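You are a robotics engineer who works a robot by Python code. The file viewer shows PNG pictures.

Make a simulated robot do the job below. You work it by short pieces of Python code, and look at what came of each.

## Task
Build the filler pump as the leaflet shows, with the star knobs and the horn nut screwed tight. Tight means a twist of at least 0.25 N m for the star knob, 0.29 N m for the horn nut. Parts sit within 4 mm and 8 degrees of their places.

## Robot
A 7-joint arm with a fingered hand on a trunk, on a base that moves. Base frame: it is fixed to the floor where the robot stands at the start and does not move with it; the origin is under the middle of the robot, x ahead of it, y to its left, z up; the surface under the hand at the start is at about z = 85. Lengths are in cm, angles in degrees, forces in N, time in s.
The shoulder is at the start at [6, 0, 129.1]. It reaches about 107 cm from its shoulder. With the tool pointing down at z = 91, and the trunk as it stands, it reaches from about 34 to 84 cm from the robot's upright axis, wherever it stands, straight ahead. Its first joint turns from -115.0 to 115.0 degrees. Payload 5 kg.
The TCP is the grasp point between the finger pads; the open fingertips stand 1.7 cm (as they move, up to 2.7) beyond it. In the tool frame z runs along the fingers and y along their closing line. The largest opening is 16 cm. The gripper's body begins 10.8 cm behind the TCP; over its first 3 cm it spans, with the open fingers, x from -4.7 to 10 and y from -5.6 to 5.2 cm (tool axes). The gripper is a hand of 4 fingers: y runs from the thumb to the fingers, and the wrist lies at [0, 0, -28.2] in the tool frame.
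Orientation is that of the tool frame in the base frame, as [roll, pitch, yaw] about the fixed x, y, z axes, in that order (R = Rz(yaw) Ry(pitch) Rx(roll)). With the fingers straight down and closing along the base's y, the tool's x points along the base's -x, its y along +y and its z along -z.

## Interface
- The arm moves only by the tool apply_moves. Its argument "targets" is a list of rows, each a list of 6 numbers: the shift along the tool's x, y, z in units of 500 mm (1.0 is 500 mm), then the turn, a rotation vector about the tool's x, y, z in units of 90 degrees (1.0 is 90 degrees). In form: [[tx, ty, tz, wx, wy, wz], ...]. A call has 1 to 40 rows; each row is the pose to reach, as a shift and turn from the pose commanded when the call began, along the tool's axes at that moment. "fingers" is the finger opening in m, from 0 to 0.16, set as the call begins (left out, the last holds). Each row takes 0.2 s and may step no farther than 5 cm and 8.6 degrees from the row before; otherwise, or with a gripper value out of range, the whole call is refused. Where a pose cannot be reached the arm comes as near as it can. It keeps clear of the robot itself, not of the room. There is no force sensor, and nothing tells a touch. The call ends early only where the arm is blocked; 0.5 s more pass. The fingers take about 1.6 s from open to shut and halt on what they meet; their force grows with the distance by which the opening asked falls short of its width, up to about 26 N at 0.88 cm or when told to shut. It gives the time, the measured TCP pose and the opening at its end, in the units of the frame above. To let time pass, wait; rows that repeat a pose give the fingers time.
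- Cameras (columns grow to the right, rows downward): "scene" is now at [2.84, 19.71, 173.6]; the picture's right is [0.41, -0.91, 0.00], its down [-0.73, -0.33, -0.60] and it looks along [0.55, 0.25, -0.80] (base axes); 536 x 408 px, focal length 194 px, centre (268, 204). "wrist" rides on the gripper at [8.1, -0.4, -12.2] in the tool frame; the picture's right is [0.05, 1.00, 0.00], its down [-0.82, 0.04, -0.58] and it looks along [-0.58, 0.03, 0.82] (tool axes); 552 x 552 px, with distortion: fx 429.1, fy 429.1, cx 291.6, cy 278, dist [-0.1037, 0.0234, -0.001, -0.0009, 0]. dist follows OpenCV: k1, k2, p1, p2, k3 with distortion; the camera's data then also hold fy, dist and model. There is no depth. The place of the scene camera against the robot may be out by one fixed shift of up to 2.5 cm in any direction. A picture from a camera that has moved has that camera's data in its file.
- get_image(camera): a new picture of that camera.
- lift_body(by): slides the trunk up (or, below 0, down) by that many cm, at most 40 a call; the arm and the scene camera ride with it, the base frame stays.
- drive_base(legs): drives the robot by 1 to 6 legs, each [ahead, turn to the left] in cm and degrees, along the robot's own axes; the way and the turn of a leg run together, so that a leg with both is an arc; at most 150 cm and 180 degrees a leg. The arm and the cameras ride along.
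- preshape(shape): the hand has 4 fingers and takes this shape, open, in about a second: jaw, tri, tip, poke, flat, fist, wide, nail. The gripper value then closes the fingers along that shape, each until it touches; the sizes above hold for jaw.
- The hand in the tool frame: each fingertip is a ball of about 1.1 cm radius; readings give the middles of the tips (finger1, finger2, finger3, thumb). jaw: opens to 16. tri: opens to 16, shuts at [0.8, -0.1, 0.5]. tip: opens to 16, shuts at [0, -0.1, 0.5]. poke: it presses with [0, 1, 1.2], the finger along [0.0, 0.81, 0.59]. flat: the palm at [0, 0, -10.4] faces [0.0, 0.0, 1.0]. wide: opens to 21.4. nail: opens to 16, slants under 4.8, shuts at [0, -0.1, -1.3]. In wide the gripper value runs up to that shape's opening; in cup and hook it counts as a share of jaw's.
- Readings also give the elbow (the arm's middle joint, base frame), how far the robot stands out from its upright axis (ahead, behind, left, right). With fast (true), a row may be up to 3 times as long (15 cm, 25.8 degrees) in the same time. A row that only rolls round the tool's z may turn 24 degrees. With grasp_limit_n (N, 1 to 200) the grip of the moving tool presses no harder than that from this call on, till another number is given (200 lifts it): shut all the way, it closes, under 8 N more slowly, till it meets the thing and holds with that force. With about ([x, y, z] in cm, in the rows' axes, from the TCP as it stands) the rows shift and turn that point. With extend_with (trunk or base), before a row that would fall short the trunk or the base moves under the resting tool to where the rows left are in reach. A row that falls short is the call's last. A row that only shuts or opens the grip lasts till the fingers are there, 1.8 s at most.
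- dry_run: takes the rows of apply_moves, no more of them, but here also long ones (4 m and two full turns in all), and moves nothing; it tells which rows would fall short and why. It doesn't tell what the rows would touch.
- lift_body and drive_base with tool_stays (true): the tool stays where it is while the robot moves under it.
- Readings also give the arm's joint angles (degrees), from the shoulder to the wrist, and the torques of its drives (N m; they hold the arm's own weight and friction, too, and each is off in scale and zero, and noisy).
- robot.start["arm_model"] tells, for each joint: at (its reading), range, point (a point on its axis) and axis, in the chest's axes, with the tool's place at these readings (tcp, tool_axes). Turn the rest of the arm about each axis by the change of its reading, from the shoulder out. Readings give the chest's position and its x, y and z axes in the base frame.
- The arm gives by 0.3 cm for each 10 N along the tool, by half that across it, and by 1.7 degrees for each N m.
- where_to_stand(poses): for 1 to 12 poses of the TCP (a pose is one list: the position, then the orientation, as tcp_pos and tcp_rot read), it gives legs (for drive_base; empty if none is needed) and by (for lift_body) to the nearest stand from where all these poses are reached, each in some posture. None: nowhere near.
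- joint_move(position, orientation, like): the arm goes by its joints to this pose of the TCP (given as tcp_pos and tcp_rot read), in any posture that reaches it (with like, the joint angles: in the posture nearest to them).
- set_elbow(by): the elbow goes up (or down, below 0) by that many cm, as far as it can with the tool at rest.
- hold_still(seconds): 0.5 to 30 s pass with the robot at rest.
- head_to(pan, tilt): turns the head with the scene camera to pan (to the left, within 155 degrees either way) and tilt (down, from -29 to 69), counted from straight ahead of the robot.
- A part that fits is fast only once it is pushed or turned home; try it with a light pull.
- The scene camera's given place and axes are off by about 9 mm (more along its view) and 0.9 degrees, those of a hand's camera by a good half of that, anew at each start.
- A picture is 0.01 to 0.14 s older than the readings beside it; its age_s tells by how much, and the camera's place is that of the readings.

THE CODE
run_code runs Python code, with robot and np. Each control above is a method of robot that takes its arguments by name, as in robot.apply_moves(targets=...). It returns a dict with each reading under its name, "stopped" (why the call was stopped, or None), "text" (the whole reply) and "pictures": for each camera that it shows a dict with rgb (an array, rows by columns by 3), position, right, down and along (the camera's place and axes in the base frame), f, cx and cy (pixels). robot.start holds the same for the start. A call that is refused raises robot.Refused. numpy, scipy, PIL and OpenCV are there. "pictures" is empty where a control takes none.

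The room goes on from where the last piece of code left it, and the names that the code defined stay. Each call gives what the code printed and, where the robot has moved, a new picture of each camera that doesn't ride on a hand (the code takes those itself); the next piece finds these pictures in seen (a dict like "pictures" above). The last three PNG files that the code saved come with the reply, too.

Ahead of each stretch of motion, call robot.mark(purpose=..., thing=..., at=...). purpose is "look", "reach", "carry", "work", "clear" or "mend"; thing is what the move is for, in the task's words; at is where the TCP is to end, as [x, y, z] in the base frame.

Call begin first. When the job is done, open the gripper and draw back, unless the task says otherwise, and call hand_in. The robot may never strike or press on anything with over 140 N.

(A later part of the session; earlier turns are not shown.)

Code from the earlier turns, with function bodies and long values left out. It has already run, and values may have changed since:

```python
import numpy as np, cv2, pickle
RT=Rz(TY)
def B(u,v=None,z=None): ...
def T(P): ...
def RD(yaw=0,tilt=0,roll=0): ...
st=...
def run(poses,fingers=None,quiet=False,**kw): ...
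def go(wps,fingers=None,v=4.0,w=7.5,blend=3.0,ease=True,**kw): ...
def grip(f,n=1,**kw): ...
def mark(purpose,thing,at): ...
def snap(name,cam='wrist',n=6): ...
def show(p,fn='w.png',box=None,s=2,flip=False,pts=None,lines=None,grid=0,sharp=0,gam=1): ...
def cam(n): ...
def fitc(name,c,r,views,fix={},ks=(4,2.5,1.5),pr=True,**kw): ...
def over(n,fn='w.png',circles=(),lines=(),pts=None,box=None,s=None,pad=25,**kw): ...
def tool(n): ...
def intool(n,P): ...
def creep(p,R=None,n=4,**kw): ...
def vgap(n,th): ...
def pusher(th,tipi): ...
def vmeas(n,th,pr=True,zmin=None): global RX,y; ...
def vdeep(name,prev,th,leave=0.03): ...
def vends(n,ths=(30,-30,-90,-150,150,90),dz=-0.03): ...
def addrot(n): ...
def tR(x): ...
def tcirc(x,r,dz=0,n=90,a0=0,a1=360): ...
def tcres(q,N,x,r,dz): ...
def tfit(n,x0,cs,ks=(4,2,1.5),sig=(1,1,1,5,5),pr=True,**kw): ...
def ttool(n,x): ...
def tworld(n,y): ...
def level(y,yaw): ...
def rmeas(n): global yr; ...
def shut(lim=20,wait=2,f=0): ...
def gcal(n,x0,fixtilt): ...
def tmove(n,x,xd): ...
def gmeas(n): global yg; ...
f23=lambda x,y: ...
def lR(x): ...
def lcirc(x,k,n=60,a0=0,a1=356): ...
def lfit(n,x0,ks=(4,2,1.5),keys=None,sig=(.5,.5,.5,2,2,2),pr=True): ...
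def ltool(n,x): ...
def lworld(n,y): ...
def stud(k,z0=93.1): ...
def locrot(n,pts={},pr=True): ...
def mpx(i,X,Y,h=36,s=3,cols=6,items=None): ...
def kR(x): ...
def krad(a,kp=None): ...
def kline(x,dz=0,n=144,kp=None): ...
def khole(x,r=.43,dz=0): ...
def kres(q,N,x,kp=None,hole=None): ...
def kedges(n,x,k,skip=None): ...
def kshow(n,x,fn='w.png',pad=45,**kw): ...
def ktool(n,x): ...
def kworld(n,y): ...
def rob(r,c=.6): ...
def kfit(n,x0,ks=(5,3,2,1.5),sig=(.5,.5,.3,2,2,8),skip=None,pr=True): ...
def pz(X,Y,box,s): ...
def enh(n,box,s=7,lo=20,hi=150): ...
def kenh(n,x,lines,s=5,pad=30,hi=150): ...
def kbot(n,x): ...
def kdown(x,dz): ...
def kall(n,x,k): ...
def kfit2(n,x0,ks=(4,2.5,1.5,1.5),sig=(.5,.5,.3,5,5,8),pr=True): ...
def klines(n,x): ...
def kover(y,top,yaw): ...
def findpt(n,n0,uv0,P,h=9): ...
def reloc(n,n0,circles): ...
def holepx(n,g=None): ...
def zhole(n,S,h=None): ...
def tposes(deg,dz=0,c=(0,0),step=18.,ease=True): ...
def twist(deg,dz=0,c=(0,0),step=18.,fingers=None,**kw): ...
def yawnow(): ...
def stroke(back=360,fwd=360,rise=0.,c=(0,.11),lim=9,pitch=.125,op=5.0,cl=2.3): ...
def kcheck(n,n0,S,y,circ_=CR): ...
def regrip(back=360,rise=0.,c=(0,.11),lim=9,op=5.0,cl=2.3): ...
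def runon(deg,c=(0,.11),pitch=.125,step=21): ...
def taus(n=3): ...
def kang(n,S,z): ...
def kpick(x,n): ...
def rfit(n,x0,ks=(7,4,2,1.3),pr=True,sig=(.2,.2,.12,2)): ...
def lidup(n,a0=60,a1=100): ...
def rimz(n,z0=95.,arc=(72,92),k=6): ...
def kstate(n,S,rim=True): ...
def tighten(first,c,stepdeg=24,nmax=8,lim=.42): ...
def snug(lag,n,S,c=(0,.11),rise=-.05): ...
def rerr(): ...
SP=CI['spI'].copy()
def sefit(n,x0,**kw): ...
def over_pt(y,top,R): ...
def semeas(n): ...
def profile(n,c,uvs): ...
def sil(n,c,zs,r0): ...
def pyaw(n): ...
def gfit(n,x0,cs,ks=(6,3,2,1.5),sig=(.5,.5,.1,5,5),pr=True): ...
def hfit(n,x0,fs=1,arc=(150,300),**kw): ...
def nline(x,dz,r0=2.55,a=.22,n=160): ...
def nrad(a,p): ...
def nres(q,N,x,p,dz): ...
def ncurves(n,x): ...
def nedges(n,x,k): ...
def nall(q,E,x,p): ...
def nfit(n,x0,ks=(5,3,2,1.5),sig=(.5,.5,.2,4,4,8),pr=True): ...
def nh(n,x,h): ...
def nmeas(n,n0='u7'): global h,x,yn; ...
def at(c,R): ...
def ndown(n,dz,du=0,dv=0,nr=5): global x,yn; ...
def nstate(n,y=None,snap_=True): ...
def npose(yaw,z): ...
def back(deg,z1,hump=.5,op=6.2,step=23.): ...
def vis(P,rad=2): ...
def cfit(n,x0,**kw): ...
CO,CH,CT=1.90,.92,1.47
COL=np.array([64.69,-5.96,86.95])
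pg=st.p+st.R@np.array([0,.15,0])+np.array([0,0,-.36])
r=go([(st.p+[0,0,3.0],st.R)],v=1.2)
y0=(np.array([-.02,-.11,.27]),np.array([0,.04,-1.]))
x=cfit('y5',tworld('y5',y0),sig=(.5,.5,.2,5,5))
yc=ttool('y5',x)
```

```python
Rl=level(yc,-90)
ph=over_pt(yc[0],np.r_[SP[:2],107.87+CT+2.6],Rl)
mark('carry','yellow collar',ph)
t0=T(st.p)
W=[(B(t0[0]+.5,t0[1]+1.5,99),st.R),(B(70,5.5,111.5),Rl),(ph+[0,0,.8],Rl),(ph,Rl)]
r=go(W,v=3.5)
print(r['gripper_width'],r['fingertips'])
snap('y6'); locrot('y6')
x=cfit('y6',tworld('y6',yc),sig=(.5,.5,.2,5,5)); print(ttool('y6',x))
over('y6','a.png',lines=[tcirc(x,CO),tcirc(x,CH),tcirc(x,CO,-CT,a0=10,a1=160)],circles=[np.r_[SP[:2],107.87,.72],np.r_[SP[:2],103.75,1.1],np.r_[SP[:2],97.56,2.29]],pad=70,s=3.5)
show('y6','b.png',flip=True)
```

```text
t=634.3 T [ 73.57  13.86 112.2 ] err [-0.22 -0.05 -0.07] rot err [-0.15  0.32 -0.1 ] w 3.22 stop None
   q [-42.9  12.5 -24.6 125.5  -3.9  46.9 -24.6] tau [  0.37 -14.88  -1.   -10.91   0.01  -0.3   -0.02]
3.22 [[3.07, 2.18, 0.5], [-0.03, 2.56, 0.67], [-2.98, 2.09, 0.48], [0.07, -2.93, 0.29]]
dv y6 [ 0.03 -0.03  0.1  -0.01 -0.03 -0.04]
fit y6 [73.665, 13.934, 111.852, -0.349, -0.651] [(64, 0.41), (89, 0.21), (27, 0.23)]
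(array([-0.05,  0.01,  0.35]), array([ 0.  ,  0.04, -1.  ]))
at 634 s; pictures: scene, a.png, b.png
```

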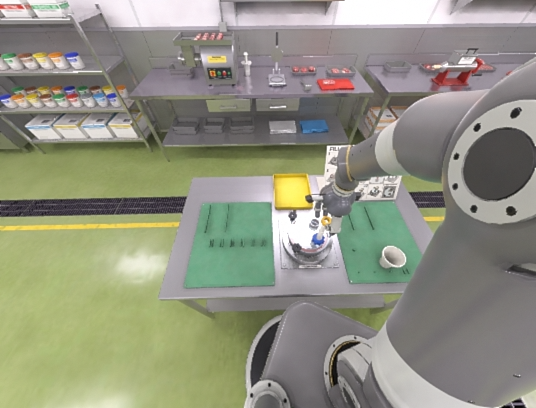

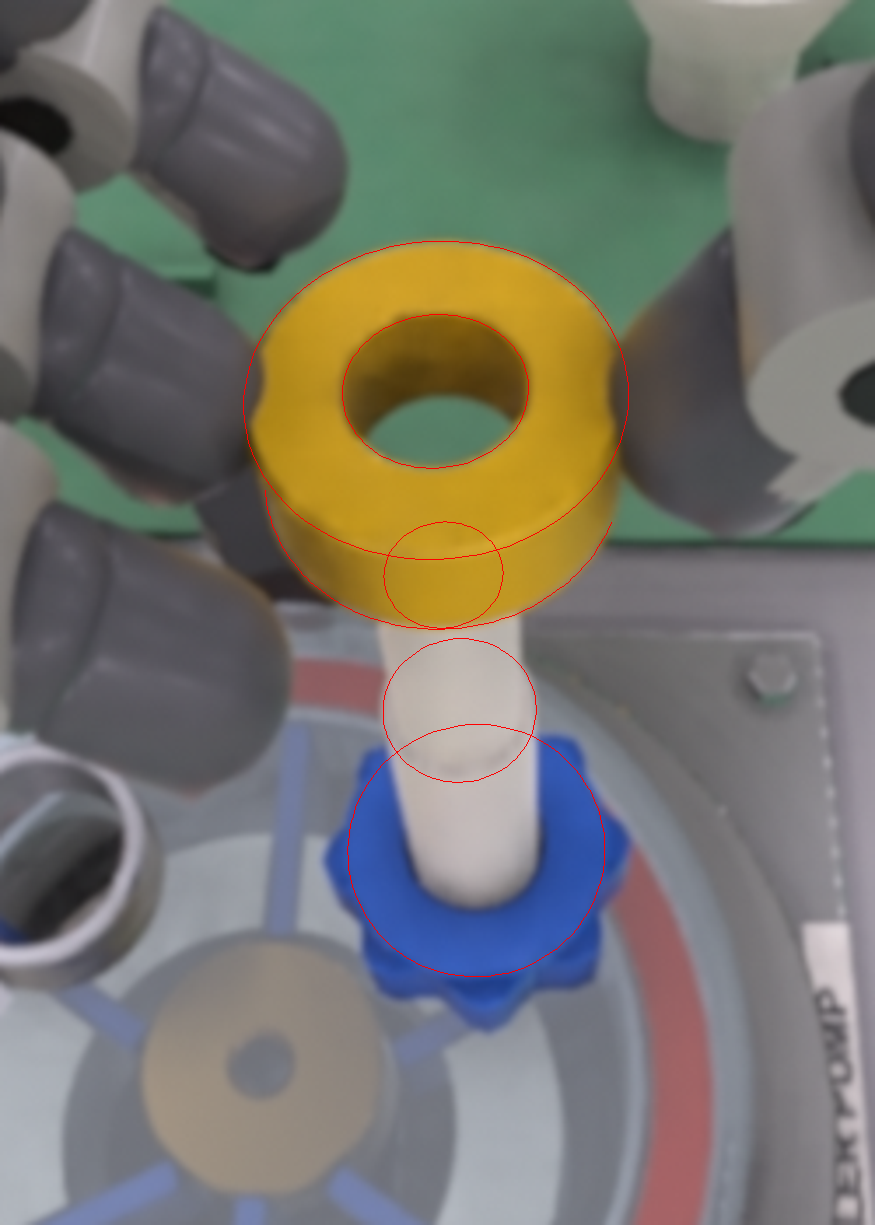

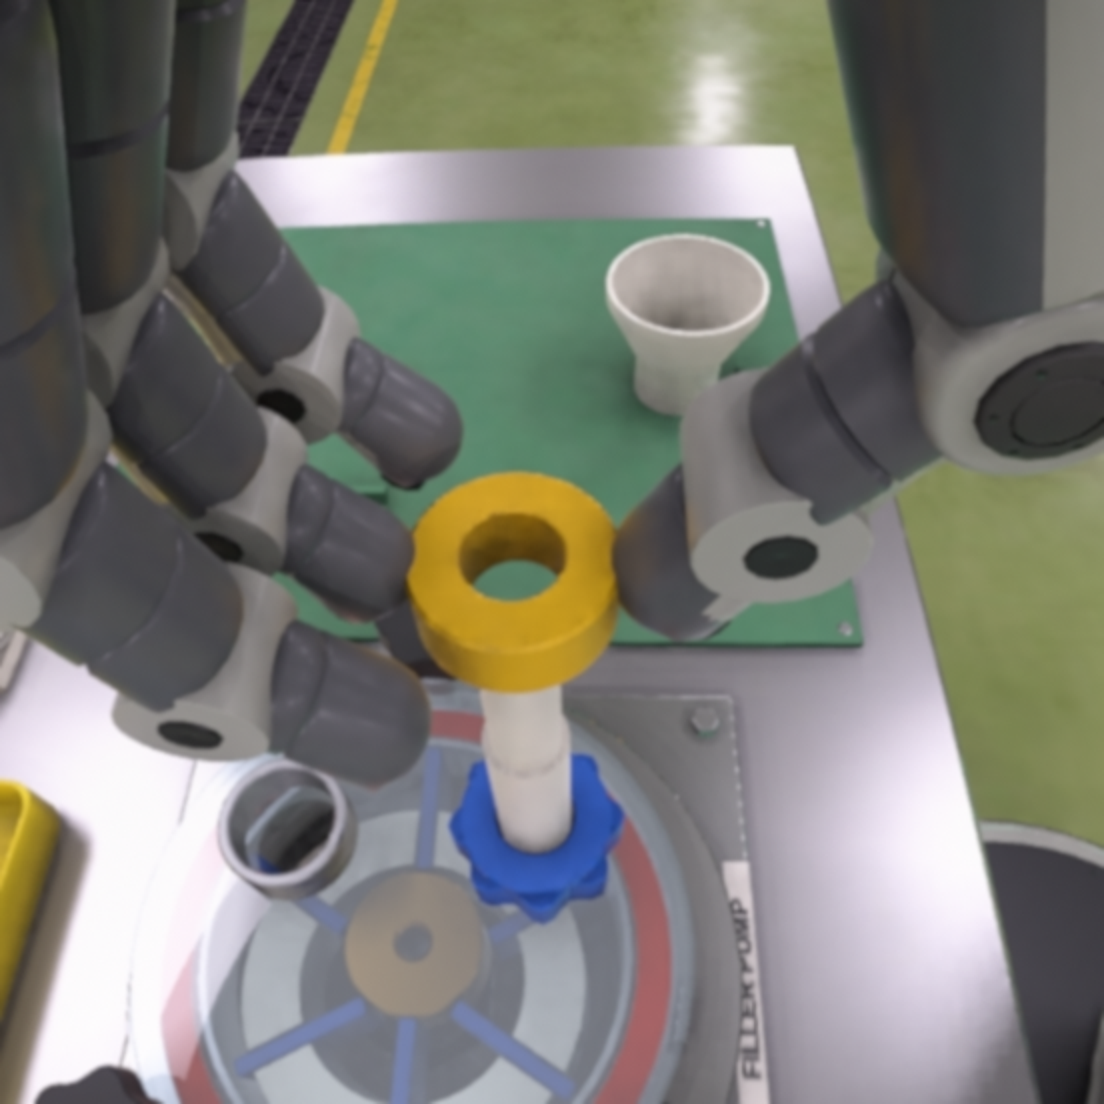

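```python
for n in ['z4','z5','z6','z7','z8','z9','y6']:
    q=cam(n); d=SP[:2]-q['position'][:2]; d/=np.linalg.norm(d); nn=np.array([-d[1],d[0]])
    a=sil(n,SP,[99,100,101,102,103],1.1); b=sil(n,SP,[104.6,105.2,105.8],.9)
    print(n,'nn',np.round(nn,2),'off',np.round((a[:,1]+a[:,2])/2,2),np.round((b[:,1]+b[:,2])/2,2),'r',np.round((a[:,1]-a[:,2])/2,2),np.round((b[:,1]-b[:,2])/2,2))
xn=nfit('y6',np.r_[SP[:2],97.56,0,0,-85],sig=(.5,.5,.01,.3,.3,8))
```

```text
z4 nn [-0.76 -0.65] off [-0.01 -0.   -0.01 -0.01 -0.01] [0.01 0.01 0.01] r [1.12 1.11 1.11 1.11 1.11] [0.89 0.89 0.9 ]
z5 nn [-0.78  0.63] off [0.07 0.09 0.1  0.08 0.08] [nan nan nan] r [1.12 1.11 1.09 1.11 1.11] [nan nan nan]
z6 nn [0.63 0.78] off [ 0.01  0.01  0.01 -0.   -0.  ] [0.01 0.02 0.01] r [1.11 1.11 1.11 1.11 1.11] [0.9 0.9 0.9]
z7 nn [1.   0.05] off [-0.06 -0.05 -0.06 -0.05 -0.05] [-0.06 -0.06 -0.06] r [1.13 1.13 1.12 1.13 1.13] [0.91 0.91 0.91]
z8 nn [ 0.98 -0.18] off [0.01 0.01 0.01 0.01 0.01] [0.01 0.03 0.02] r [1.12 1.12 1.11 1.11 1.1 ] [0.91 0.89 0.9 ]
z9 nn [ 0.98 -0.19] off [0.02 0.03  nan 0.03 0.01] [0.03 0.02 0.04] r [1.12 1.12  nan 1.11 1.12] [0.9  0.92 0.9 ]
y6 nn [0.99 0.15] off [0.01 0.01 0.01 0.01 0.01] [ 0.  0. -0.] r [1.12 1.12 1.13 1.13 1.11] [1.02 0.92 0.91]
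nut y6 [73.806, 13.849, 97.562, -0.892, -0.189, -84.528] [(57, 0.32), (40, 0.73), (55, 0.29)]
at 634 s; pictures: none, as the robot has not moved
```

```python
def colstate(n):
    snap(n); locrot(n,pr=False); global yc
    x=cfit(n,tworld(n,yc),sig=(.5,.5,.1,5,5),pr=False); y=ttool(n,x)
    xn=nfit(n,np.r_[SP[:2],97.56,0,0,-85],sig=(.5,.5,.01,.3,.3,8),pr=False)
    q=cam(n); d=SP[:2]-q['position'][:2]; d/=np.linalg.norm(d); nn=np.array([-d[1],d[0]])
    a=sil(n,SP,[98.5,99,99.5,100],1.1); off=np.nanmedian((a[:,1]+a[:,2])/2)
    bot=x[:3]-tR(x)[:,2]*CT
    print(n,'collar',np.round(x,2),'bottom',np.round(bot,2),'tool',np.round(y[0],2),np.round(y[1],3),'| nut',np.round(xn[:2],2),'tube off',np.round(off*nn,2))
    return x,bot
HX=np.array([73.815,13.87])
yc=(np.array([-.03,.01,.35]),np.array([0,.045,-1.]))
ph=st.p+RT@np.array([.10,-.05,-2.05])
mark('carry','yellow collar',ph)
creep(ph,n=4)
x,bot=colstate('y7')
over('y7','a.png',lines=[tcirc(x,CO),tcirc(x,CH),tcirc(x,CH,-CT)],circles=[np.r_[HX,107.87,.72],np.r_[HX,107.87,.6],np.r_[HX,103.75,1.1]],pad=40,s=5,sharp=.7)
```

```text
t=635.6 T [ 73.93  13.78 110.12] err [ 0.04 -0.09 -0.1 ] rot err [-0.15 -0.08 -0.2 ] w 3.17 stop None
   q [-41.9  14.8 -23.6 126.3  -0.8  42.9 -25.2] tau [  0.42 -15.85  -2.1   -8.58   0.19  -0.25  -0.13]
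y7 collar [ 73.87  13.96 109.86  -0.56  -1.3 ] bottom [ 73.9   13.94 108.39] tool [-0.07 -0.03  0.37] [ 0.01  0.04 -1.  ] | nut [73.82 13.85] tube off [0.02 0.  ]
at 636 s; pictures: scene, a.png
```

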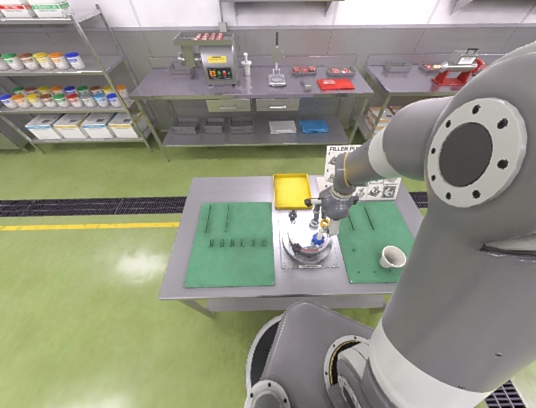

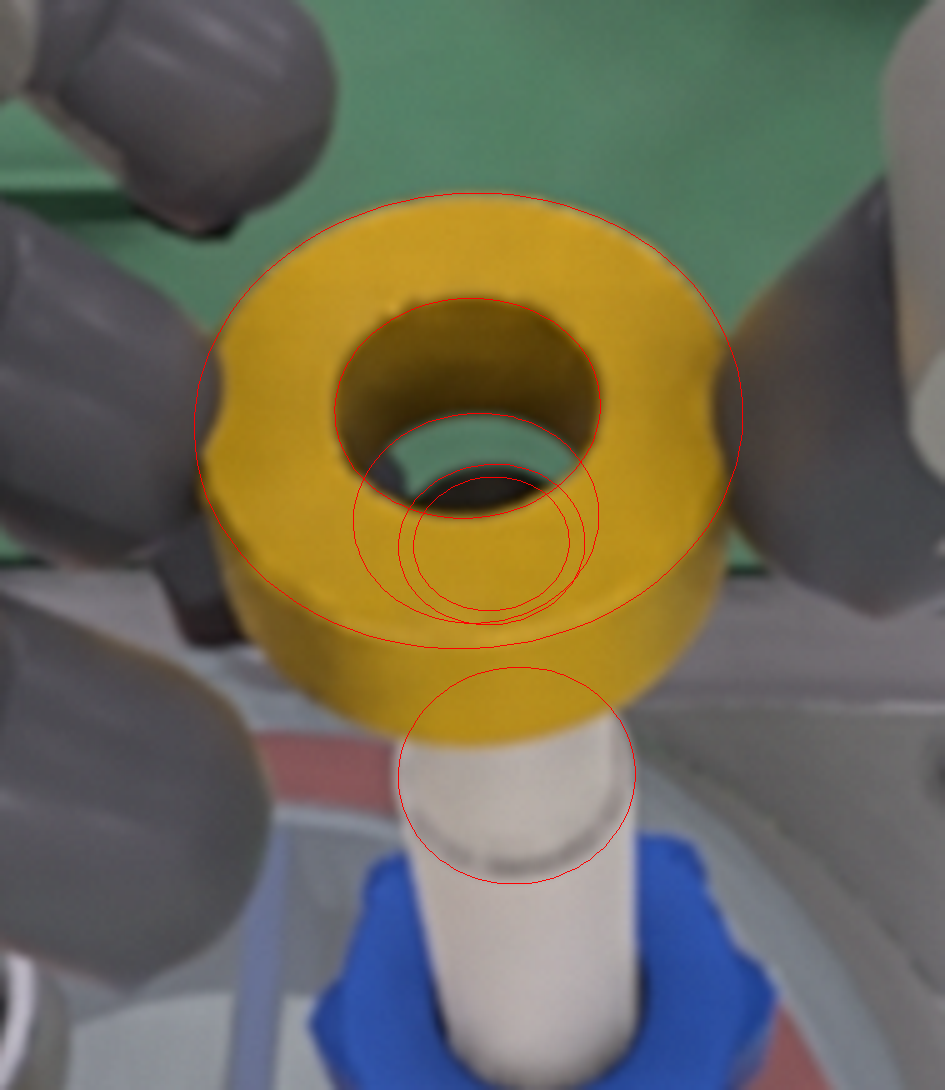

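```python
ph=st.p+RT@np.array([-.05,-.06,-1.45])
mark('carry','yellow collar',ph)
creep(ph,n=4)
x,bot=colstate('y8')
over('y8','a.png',lines=[tcirc(x,CO),tcirc(x,CH),tcirc(x,CH,-CT)],circles=[np.r_[HX,107.87,.72],np.r_[HX,107.87,.6],np.r_[HX,103.75,1.1]],pad=40,s=5,sharp=.7)
```

```text
t=636.8 T [ 73.84  13.8  108.73] err [-0.01 -0.01 -0.04] rot err [-0.05 -0.08 -0.3 ] w 3.17 stop None
   q [-40.9  16.6 -22.8 126.9   1.3  40.4 -26. ] tau [ -0.22 -16.15  -1.93  -9.14   0.    -0.08   0.11]
y8 collar [ 73.79  13.74 108.31   0.67  -1.01] bottom [ 73.82  13.76 106.84] tool [-0.08 -0.03  0.38] [-0.01  0.04 -1.  ] | nut [73.81 13.85] tube off [0.02 0.  ]
at 637 s; pictures: scene, a.png
```

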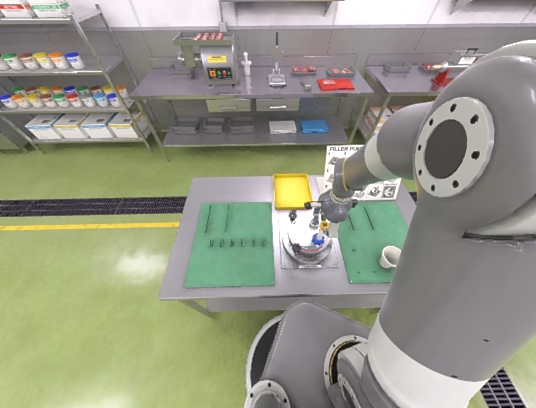

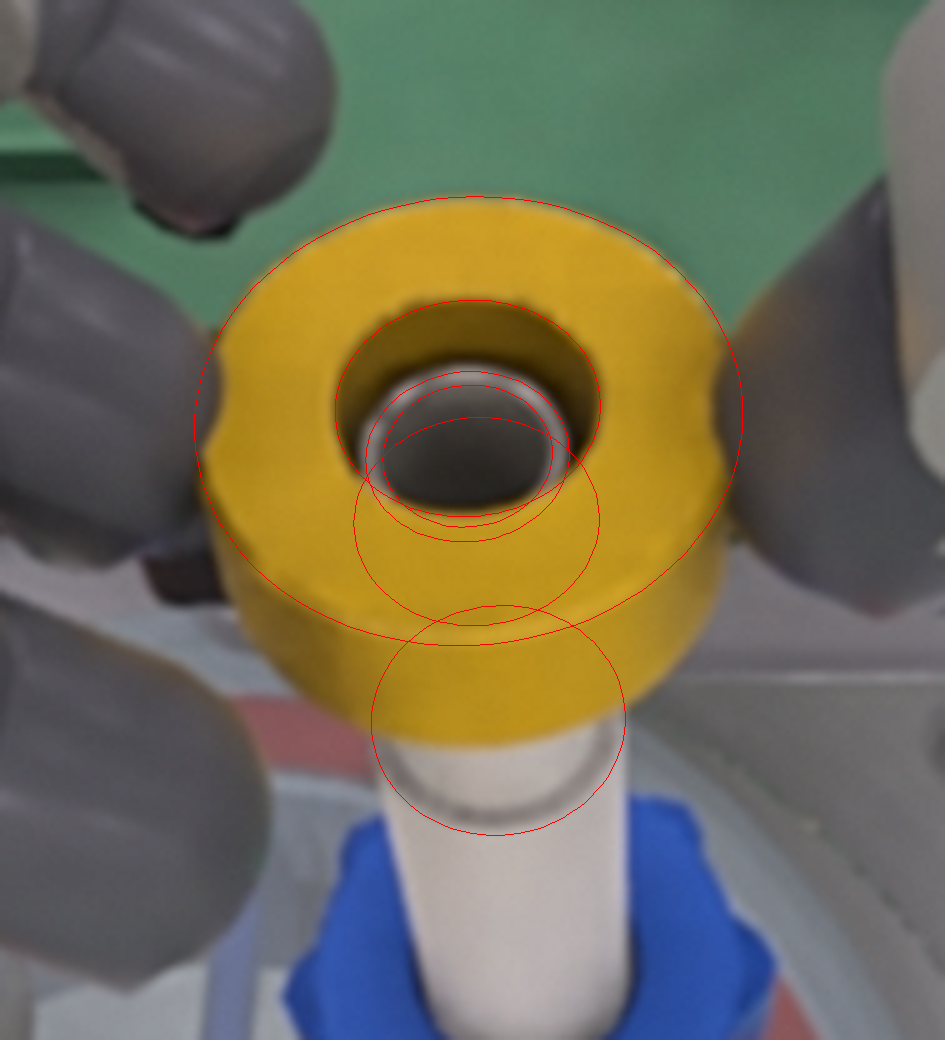

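```python
ph=st.p+RT@np.array([0,.02,-1.6])
mark('carry','yellow collar',ph+[0,0,-1.4])
creep(ph,n=4)
x,bot=colstate('y9')
over('y9','a.png',lines=[tcirc(x,CO),tcirc(x,CH)],circles=[np.r_[HX,107.87,.72],np.r_[HX,103.85,1.1]],pad=50,s=5,sharp=.7)
```

```text
t=637.9 T [ 73.94  13.89 107.07] err [ 0.1   0.07 -0.1 ] rot err [-0.15  0.02 -0.  ] w 3.17 stop None
   q [-39.9  18.5 -21.8 127.3   3.4  37.8 -26.5] tau [ -0.18 -17.64  -1.32  -7.73   0.13  -0.42  -0.06]
y9 collar [ 73.85  13.83 106.74  -0.28  -0.6 ] bottom [ 73.86  13.83 105.27] tool [-0.07 -0.03  0.4 ] [ 0.    0.05 -1.  ] | nut [73.81 13.85] tube off [0.02 0.  ]
at 638 s; pictures: scene, a.png
```

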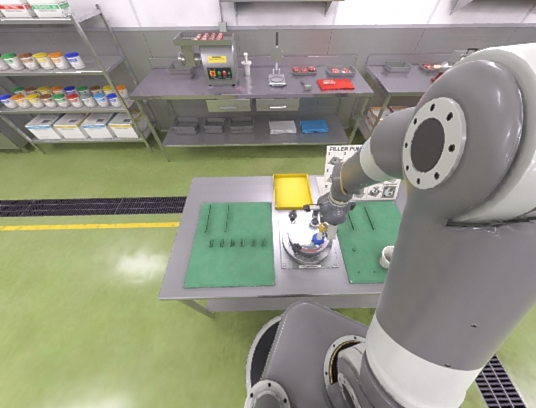

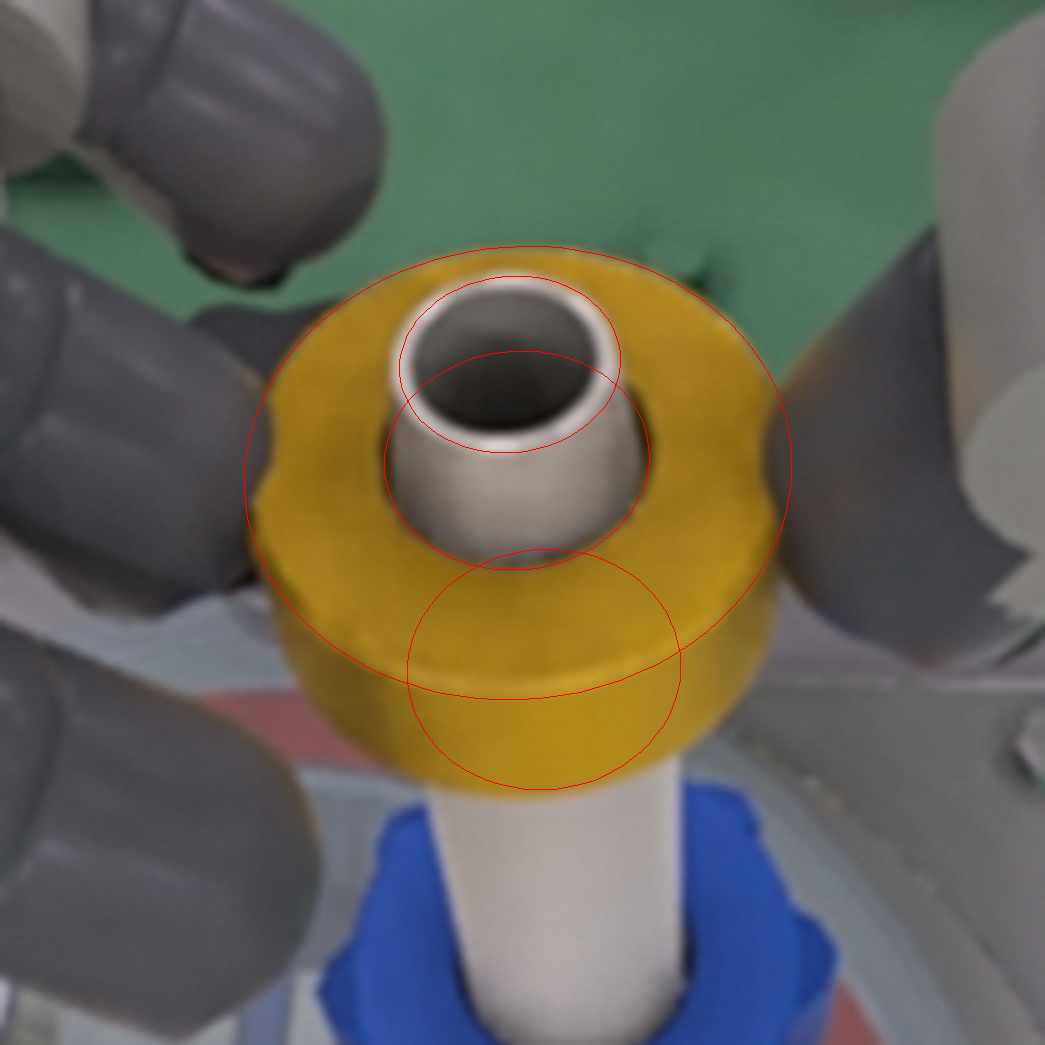

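```python
ph=st.p+RT@np.array([-.03,.0,-1.6])
mark('carry','yellow collar',ph)
creep(ph,n=4)
x,bot=colstate('y10'); print(st.last['fingertips'])
over('y10','a.png',lines=[tcirc(x,CO),tcirc(x,CH)],circles=[np.r_[HX,107.87,.72]],pad=50,s=5,sharp=.7)
```

```text
t=639.0 T [ 73.79  13.87 105.55] err [-0.02  0.04 -0.02] rot err [-0.25 -0.28 -0.1 ] w 3.24 stop None
   q [-40.5  20.4 -22.6 127.8   6.7  35.5 -28.3] tau [  1.54 -15.33  -3.22  -6.25  -0.43   0.03   0.11]
y10 collar [ 73.83  13.87 105.4   -1.51   0.05] bottom [ 73.83  13.83 103.93] tool [-0.06  0.03  0.31] [ 0.02  0.06 -1.  ] | nut [73.82 13.84] tube off [0.02 0.  ]
[[3.04, 2.02, 0.47], [0.06, 2.55, 0.63], [-2.98, 2.09, 0.48], [0.08, -2.93, 0.29]]
at 639 s; pictures: scene, a.png
```

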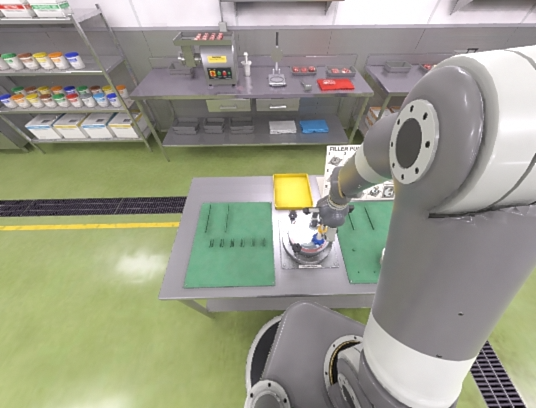

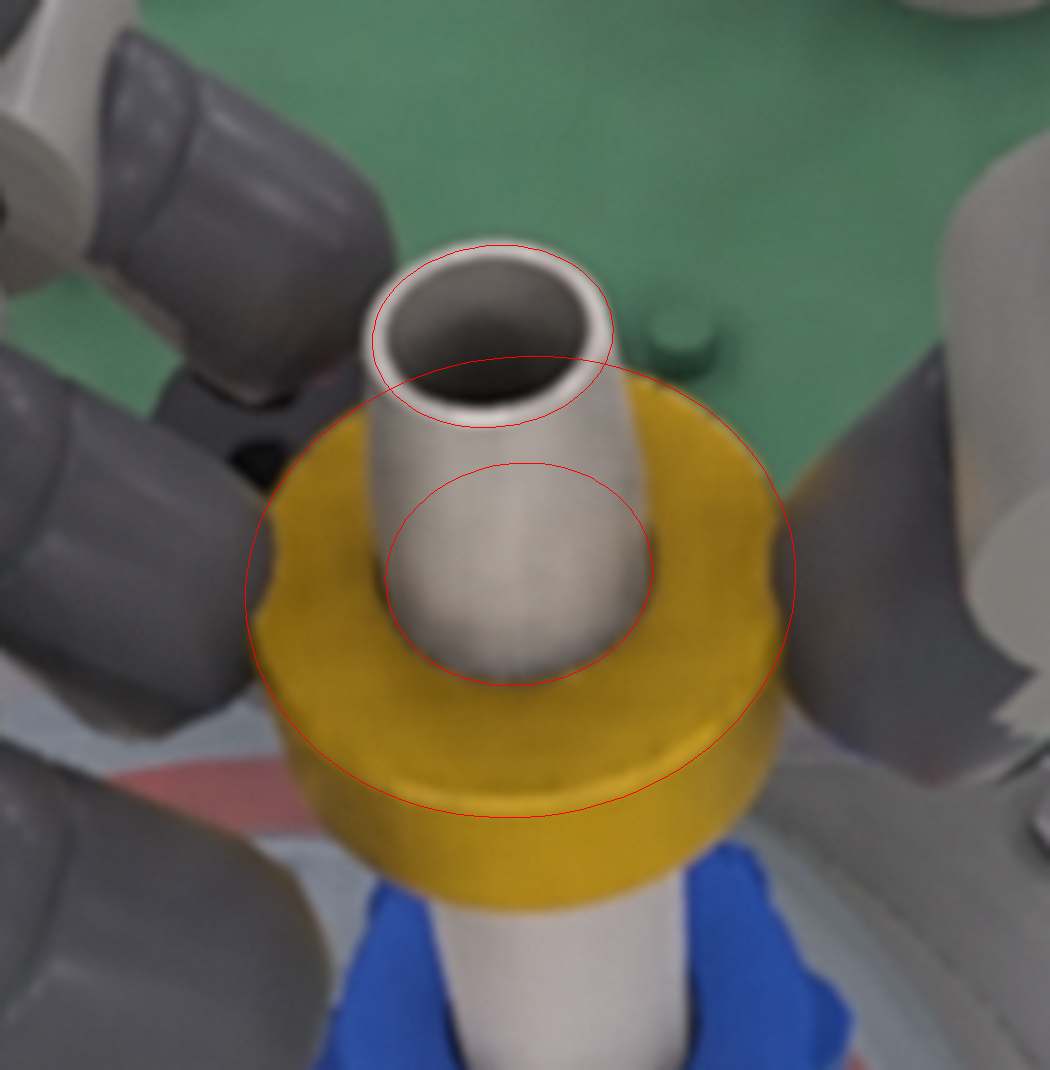

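```python
ph=st.p+np.array([0,0,-.35])
mark('work','yellow collar',ph)
creep(ph,n=2)
x,bot=colstate('y11'); print(st.last['fingertips'])
over('y11','a.png',lines=[tcirc(x,CO),tcirc(x,CH)],circles=[np.r_[HX,107.87,.72]],pad=50,s=5,sharp=.7)
```

```text
t=639.6 T [ 73.84  13.81 105.47] err [ 0.03 -0.01  0.25] rot err [-0.25 -0.28 -0.1 ] w 3.27 stop None
   q [-40.3  20.7 -22.4 127.7   7.   35.2 -28.4] tau [  1.41 -12.78  -2.3   -5.36  -0.13  -0.42  -0.13]
y11 collar [ 73.84  13.87 105.38  -1.38  -0.17] bottom [ 73.84  13.83 103.91] tool [-0.06  0.04  0.14] [ 0.02  0.06 -1.  ] | nut [73.82 13.85] tube off [0.02 0.  ]
[[3.04, 2.02, 0.47], [0.06, 2.55, 0.63], [-2.98, 2.09, 0.48], [0.08, -2.93, 0.29]]
at 640 s; pictures: scene, a.png
```

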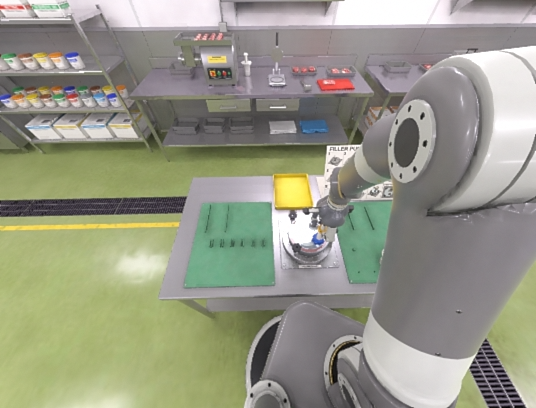

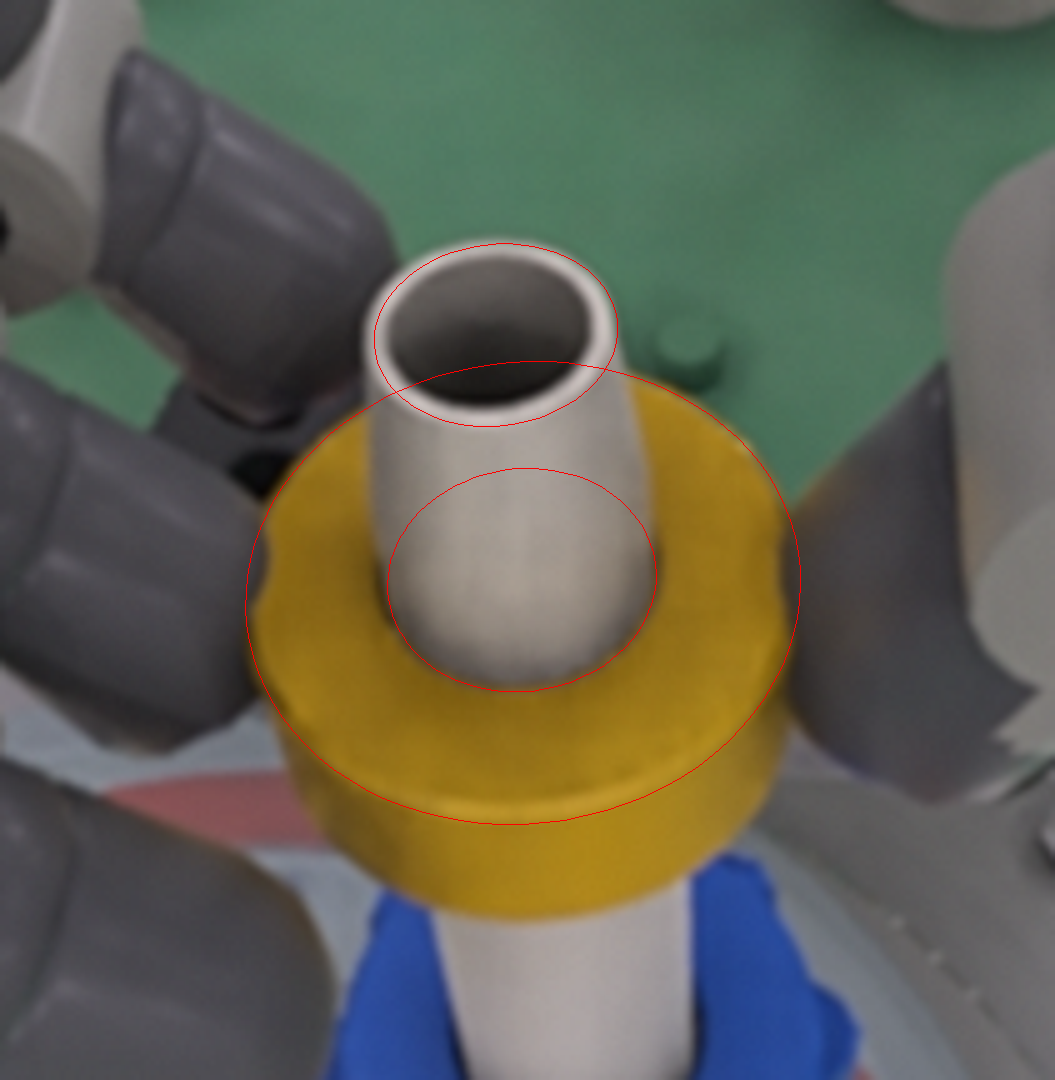

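```python
for n in ['z6','z7','z8','z9']:
    yw=pyaw(n)
    fitc('step',np.r_[HX,103.85],1.11,{n:[(yw+110,yw+250)]},fix=dict(u=HX[0],v=HX[1],r=1.11),ks=(4,2),ch=(1,1,1),sign=0)
# hopper
yw=pyaw('y1')
fitc('hRo',[66.47,-17.3,93.65],4.45,{'y1':[(yw-60,yw+60),(yw+60,yw+120),(yw+240,yw+300)],'y6':None},ks=(4,2,1.5),ch=(1,0,1),sign=0)
for sg in (1,-1):
    fitc('hRi%d'%sg,[66.47,-17.3,93.65],4.3,{'y1':None,'y6':None,'y7':None},ks=(3,2,1.5),ch=(1,1,1),sign=sg)
over('y1','a.png',circles=['hRi1','hRi-1'],box=(230,335,460,552),sharp=.7,s=5)
```

```text
step [73.815, 13.87, 103.871, 1.11] {'z6': (28, 30, 0.17)}
step [73.815, 13.87, 103.831, 1.11] {'z7': (21, 33, 0.72)}
step [73.815, 13.87, 103.844, 1.11] {'z8': (30, 32, 0.22)}
step [73.815, 13.87, 103.868, 1.11] {'z9': (27, 34, 0.48)}
hRo [66.337, -18.284, 93.044, 4.604] {'y1': (35, 47, 0.47), 'y6': (62, 72, 0.3)}
hRi1 [66.317, -18.16, 93.111, 4.646] {'y1': (29, 45, 0.68), 'y6': (89, 89, 0.16), 'y7': (88, 89, 0.29)}
hRi-1 [66.31, -18.144, 93.095, 4.228] {'y1': (42, 57, 0.3), 'y6': (89, 89, 0.18), 'y7': (89, 89, 0.26)}
at 640 s; pictures: a.png
```

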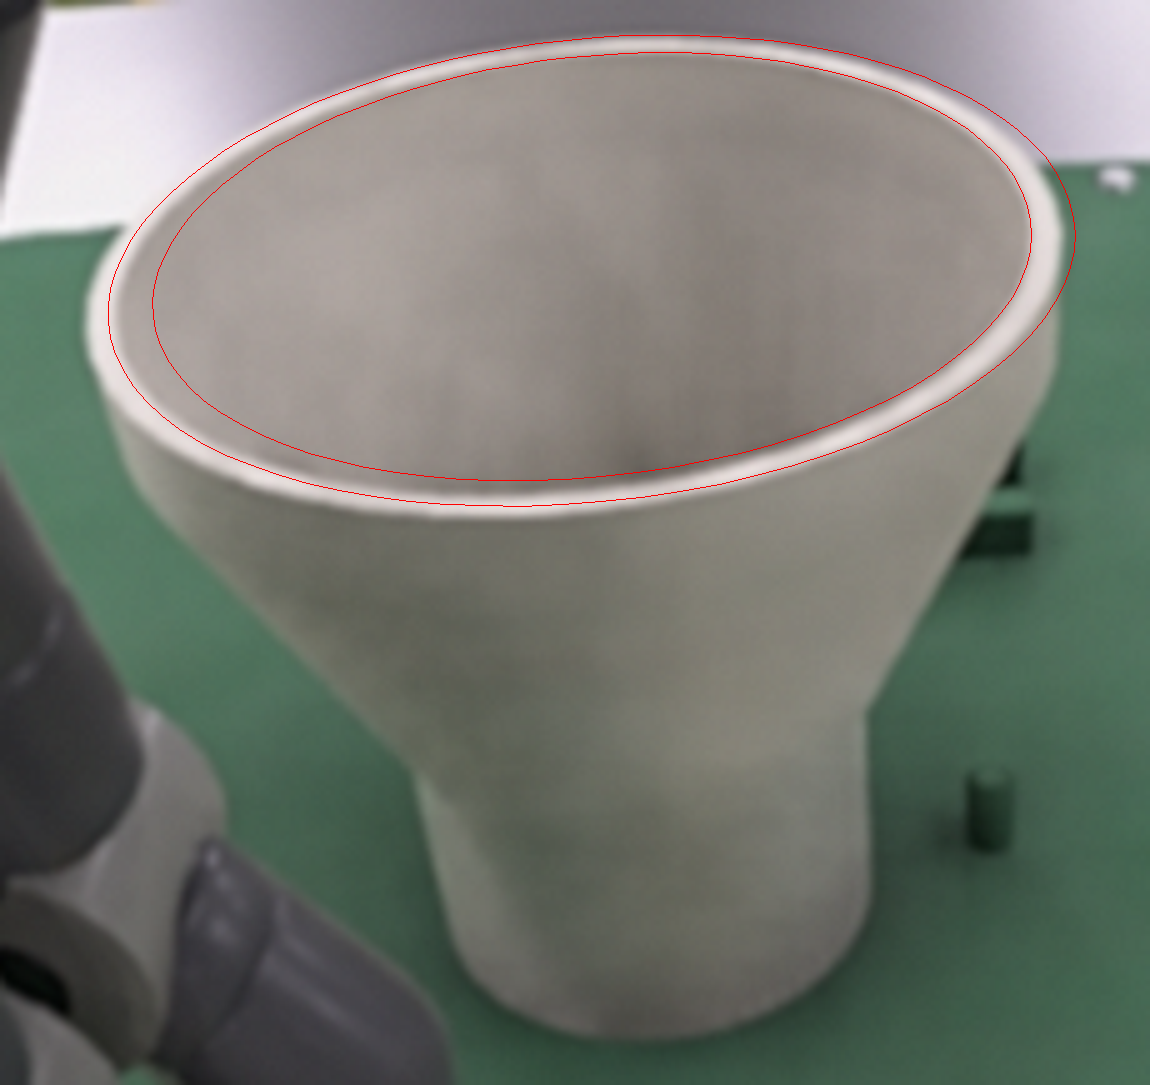

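```python
yw=pyaw('y1')
b=fitc('hB',[66.4,-17.45,85.52],2.6,{'y1':[(yw+95,yw+270)]},fix=dict(z=85.52),ks=(4,2,1.5),ch=(1,-1,1),sign=0)
for sg,r0 in ((1,4.55),(-1,4.3)):
    fitc('hRi%d'%sg,[b[0],b[1],93.5],r0,{'y1':None},fix=dict(u=b[0],v=b[1]),ks=(4,2,1.5),ch=(1,1,1),sign=sg)
# silhouette points, read from the enlarged picture (box 230..460 x 335..552, s=5, flipped)
def pz(X,Y): return np.array([460-(X+.5)/5-.5+0,552-(Y+.5)/5-.5])
S=[(1060,240),(1058,330),(1055,372),(1035,420),(960,552),(900,652),(866,712),(868,790),(871,880),(88,330),(110,430),(133,490),(170,530),(300,658),(413,768),(430,850),(448,930)]
print(np.round(profile('y1',b,np.array([pz(*s) for s in S])),2))
over('y1','a.png',circles=['hRi1','hRi-1','hB'],box=(230,335,460,552),sharp=.7,s=5)
```

```text
hB [66.379, -17.251, 85.52, 2.556] {'y1': (42, 43, 0.05)}
hRi1 [66.379, -17.251, 93.506, 4.491] {'y1': (83, 84, 0.24)}
hRi-1 [66.379, -17.251, 93.492, 4.198] {'y1': (84, 89, 0.26)}
[[-4.46 93.55]
 [-4.48 92.68]
 [-4.47 92.25]
 [-4.3  91.72]
 [-3.58 90.13]
 [-2.95 88.82]
 [-2.56 87.99]
 [-2.56 86.88]
 [-2.57 85.5 ]
 [ 4.46 93.74]
 [ 4.54 92.79]
 [ 4.51 92.15]
 [ 4.29 91.63]
 [ 3.41 89.76]
 [ 2.53 87.97]
 [ 2.56 86.79]
 [ 2.57 85.55]]
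at 640 s; pictures: a.png
```

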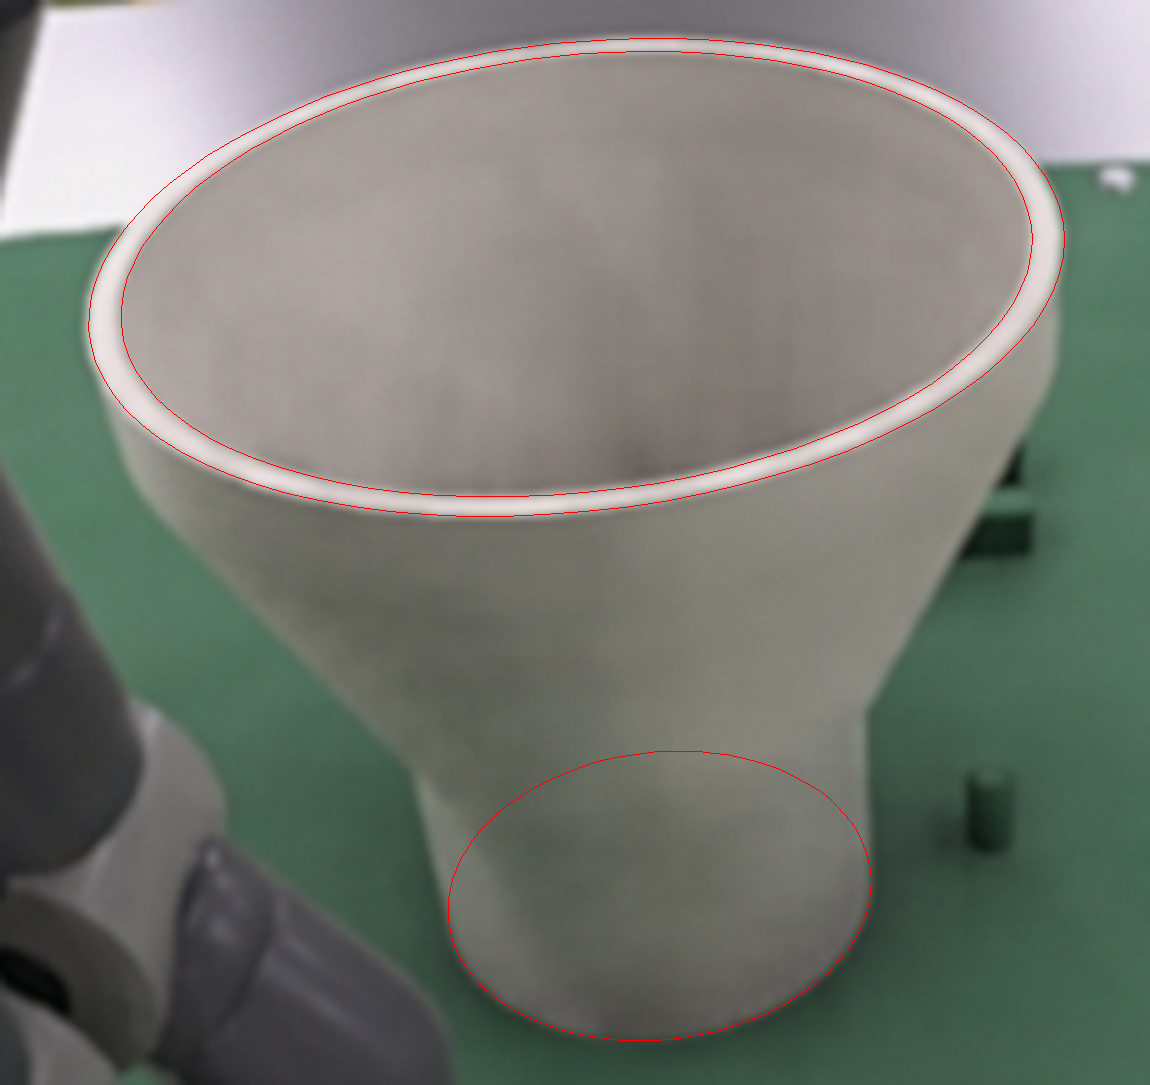

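```python
HP=np.array([66.38,-17.27,93.5])
mark('clear','yellow collar',st.p+RT@np.array([0,-6,1.5]))
r=run([(st.p+[0,0,.25],st.R)],fingers=11.5,quiet=True); print(r['fingertips'])
Rh=RD(-65,0,1.0)
ph=B(HP[0],HP[1],97.2)-Rh@np.array([0,-.1,0])
mark('reach','hopper',ph)
t0=T(st.p)
W=[(B(t0[0],t0[1]-7,107),RD(-90,0,2)),(B(HP[0]+.5,HP[1]+3,101.5),RD(-68,0,1)),(ph,Rh)]
r=go(W,fingers=11.5,v=3.8)
snap('x1'); print(r['fingertips'])
over('x1','a.png',circles=[np.r_[HP,4.49],np.r_[HP,4.2],np.r_[HP[:2],88,2.26],np.r_[HP[:2],85.5,2.26]],box=(0,0,552,552),s=2.4,sharp=.7)
```

```text
[[2.99, 2.17, 0.49], [-0.03, 2.89, 0.58], [-3.07, 2.32, 0.51], [0.02, -3.12, 0.25]]
t=643.7 T [ 66.38 -17.16  97.02] err [-0.1   0.07 -0.18] rot err [-0.04  0.09  0.  ] w 11.42 stop None
   q [  8.6  38.1 -13.2 113.2   8.6  35.2 -93.8] tau [  0.05 -23.64  -2.04  -7.06   0.18  -0.1   -0.06]
[[3.06, 6.88, 0.62], [-0.01, 6.85, 0.62], [-2.97, 6.8, 0.65], [-0.11, -6.99, 0.45]]
at 644 s; pictures: scene, a.png
```

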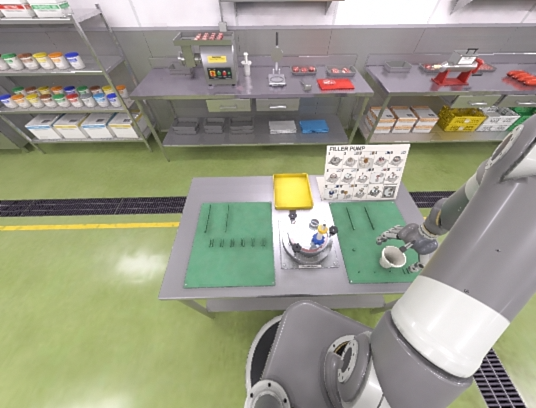

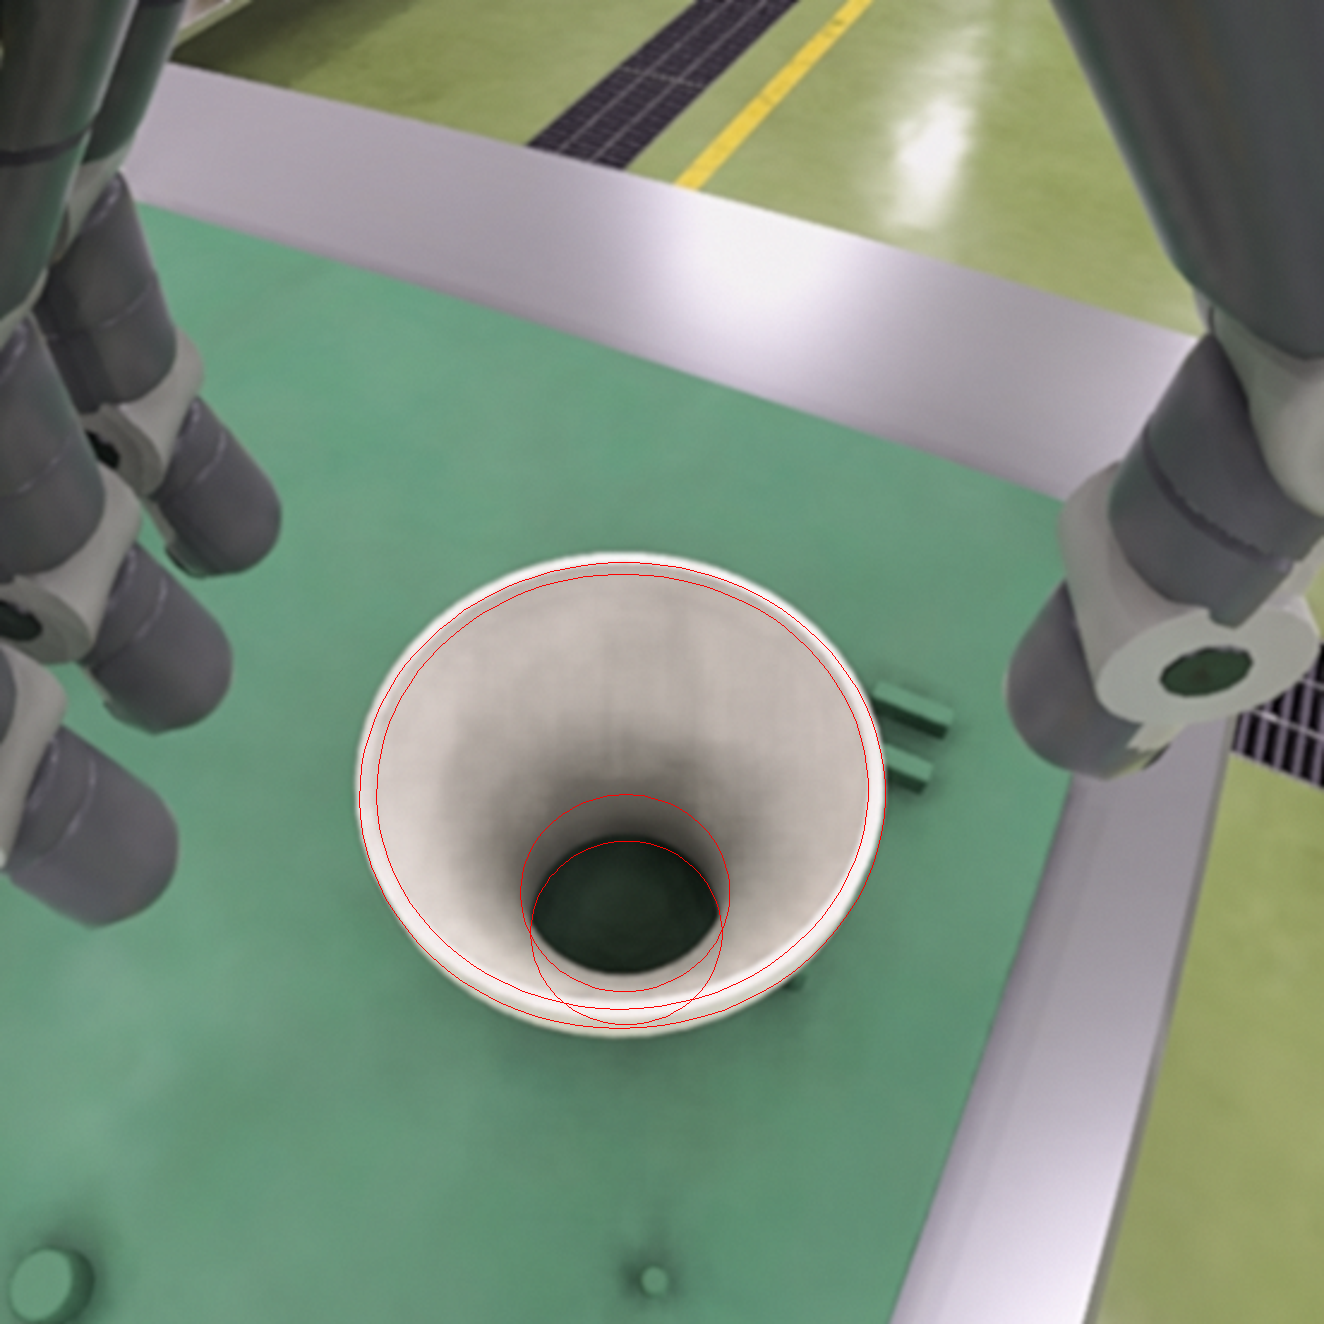

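```python
yw=pyaw('x1')
a=fitc('xRo',[HP[0],HP[1]-.2,93.5],4.49,{'x1':[(yw-110,yw+110)]},fix=dict(z=93.5),ks=(6,3,1.5),ch=(1,0,1),sign=0)
for sg in (1,-1): b=fitc('xRi',a[:3],4.2,{'x1':None},fix=dict(z=93.5),ks=(2,1.5),ch=(1,1,1),sign=sg)
b=fitc('xRi',a[:3],4.2,{'x1':None},fix=dict(z=93.5),ks=(2,1.5),ch=(1,1,1),sign=-1)
c=fitc('xB',np.r_[a[:2],85.5],2.26,{'x1':[(yw-65,yw+65)]},fix=dict(u=b[0],v=b[1]),ks=(4,2,1.5),ch=(1,1,1),sign=0)
d=fitc('xT',np.r_[a[:2],88.4],2.26,{'x1':[(yw+120,yw+240)]},fix=dict(u=b[0],v=b[1]),ks=(6,3,1.5),ch=(1,1,1),sign=0)
over('x1','a.png',circles=['xRo','xRi','xB','xT'],s=5,sharp=.7,pad=8)
print(intool('x1',b[:3]))
```

```text
xRo [66.508, -17.432, 93.5, 4.551] {'x1': (55, 55, 0.05)}
xRi [66.251, -17.329, 93.5, 4.361] {'x1': (4, 4, 0.06)}
xRi [66.511, -17.425, 93.5, 4.279] {'x1': (89, 89, 0.08)}
xRi [66.511, -17.425, 93.5, 4.279] {'x1': (89, 89, 0.08)}
xB [66.511, -17.425, 85.48, 2.262] {'x1': (32, 32, 0.1)}
xT [66.511, -17.425, 88.334, 2.231] {'x1': (29, 29, 0.07)}
[-0.49 -0.03  3.61]
at 644 s; pictures: a.png
```

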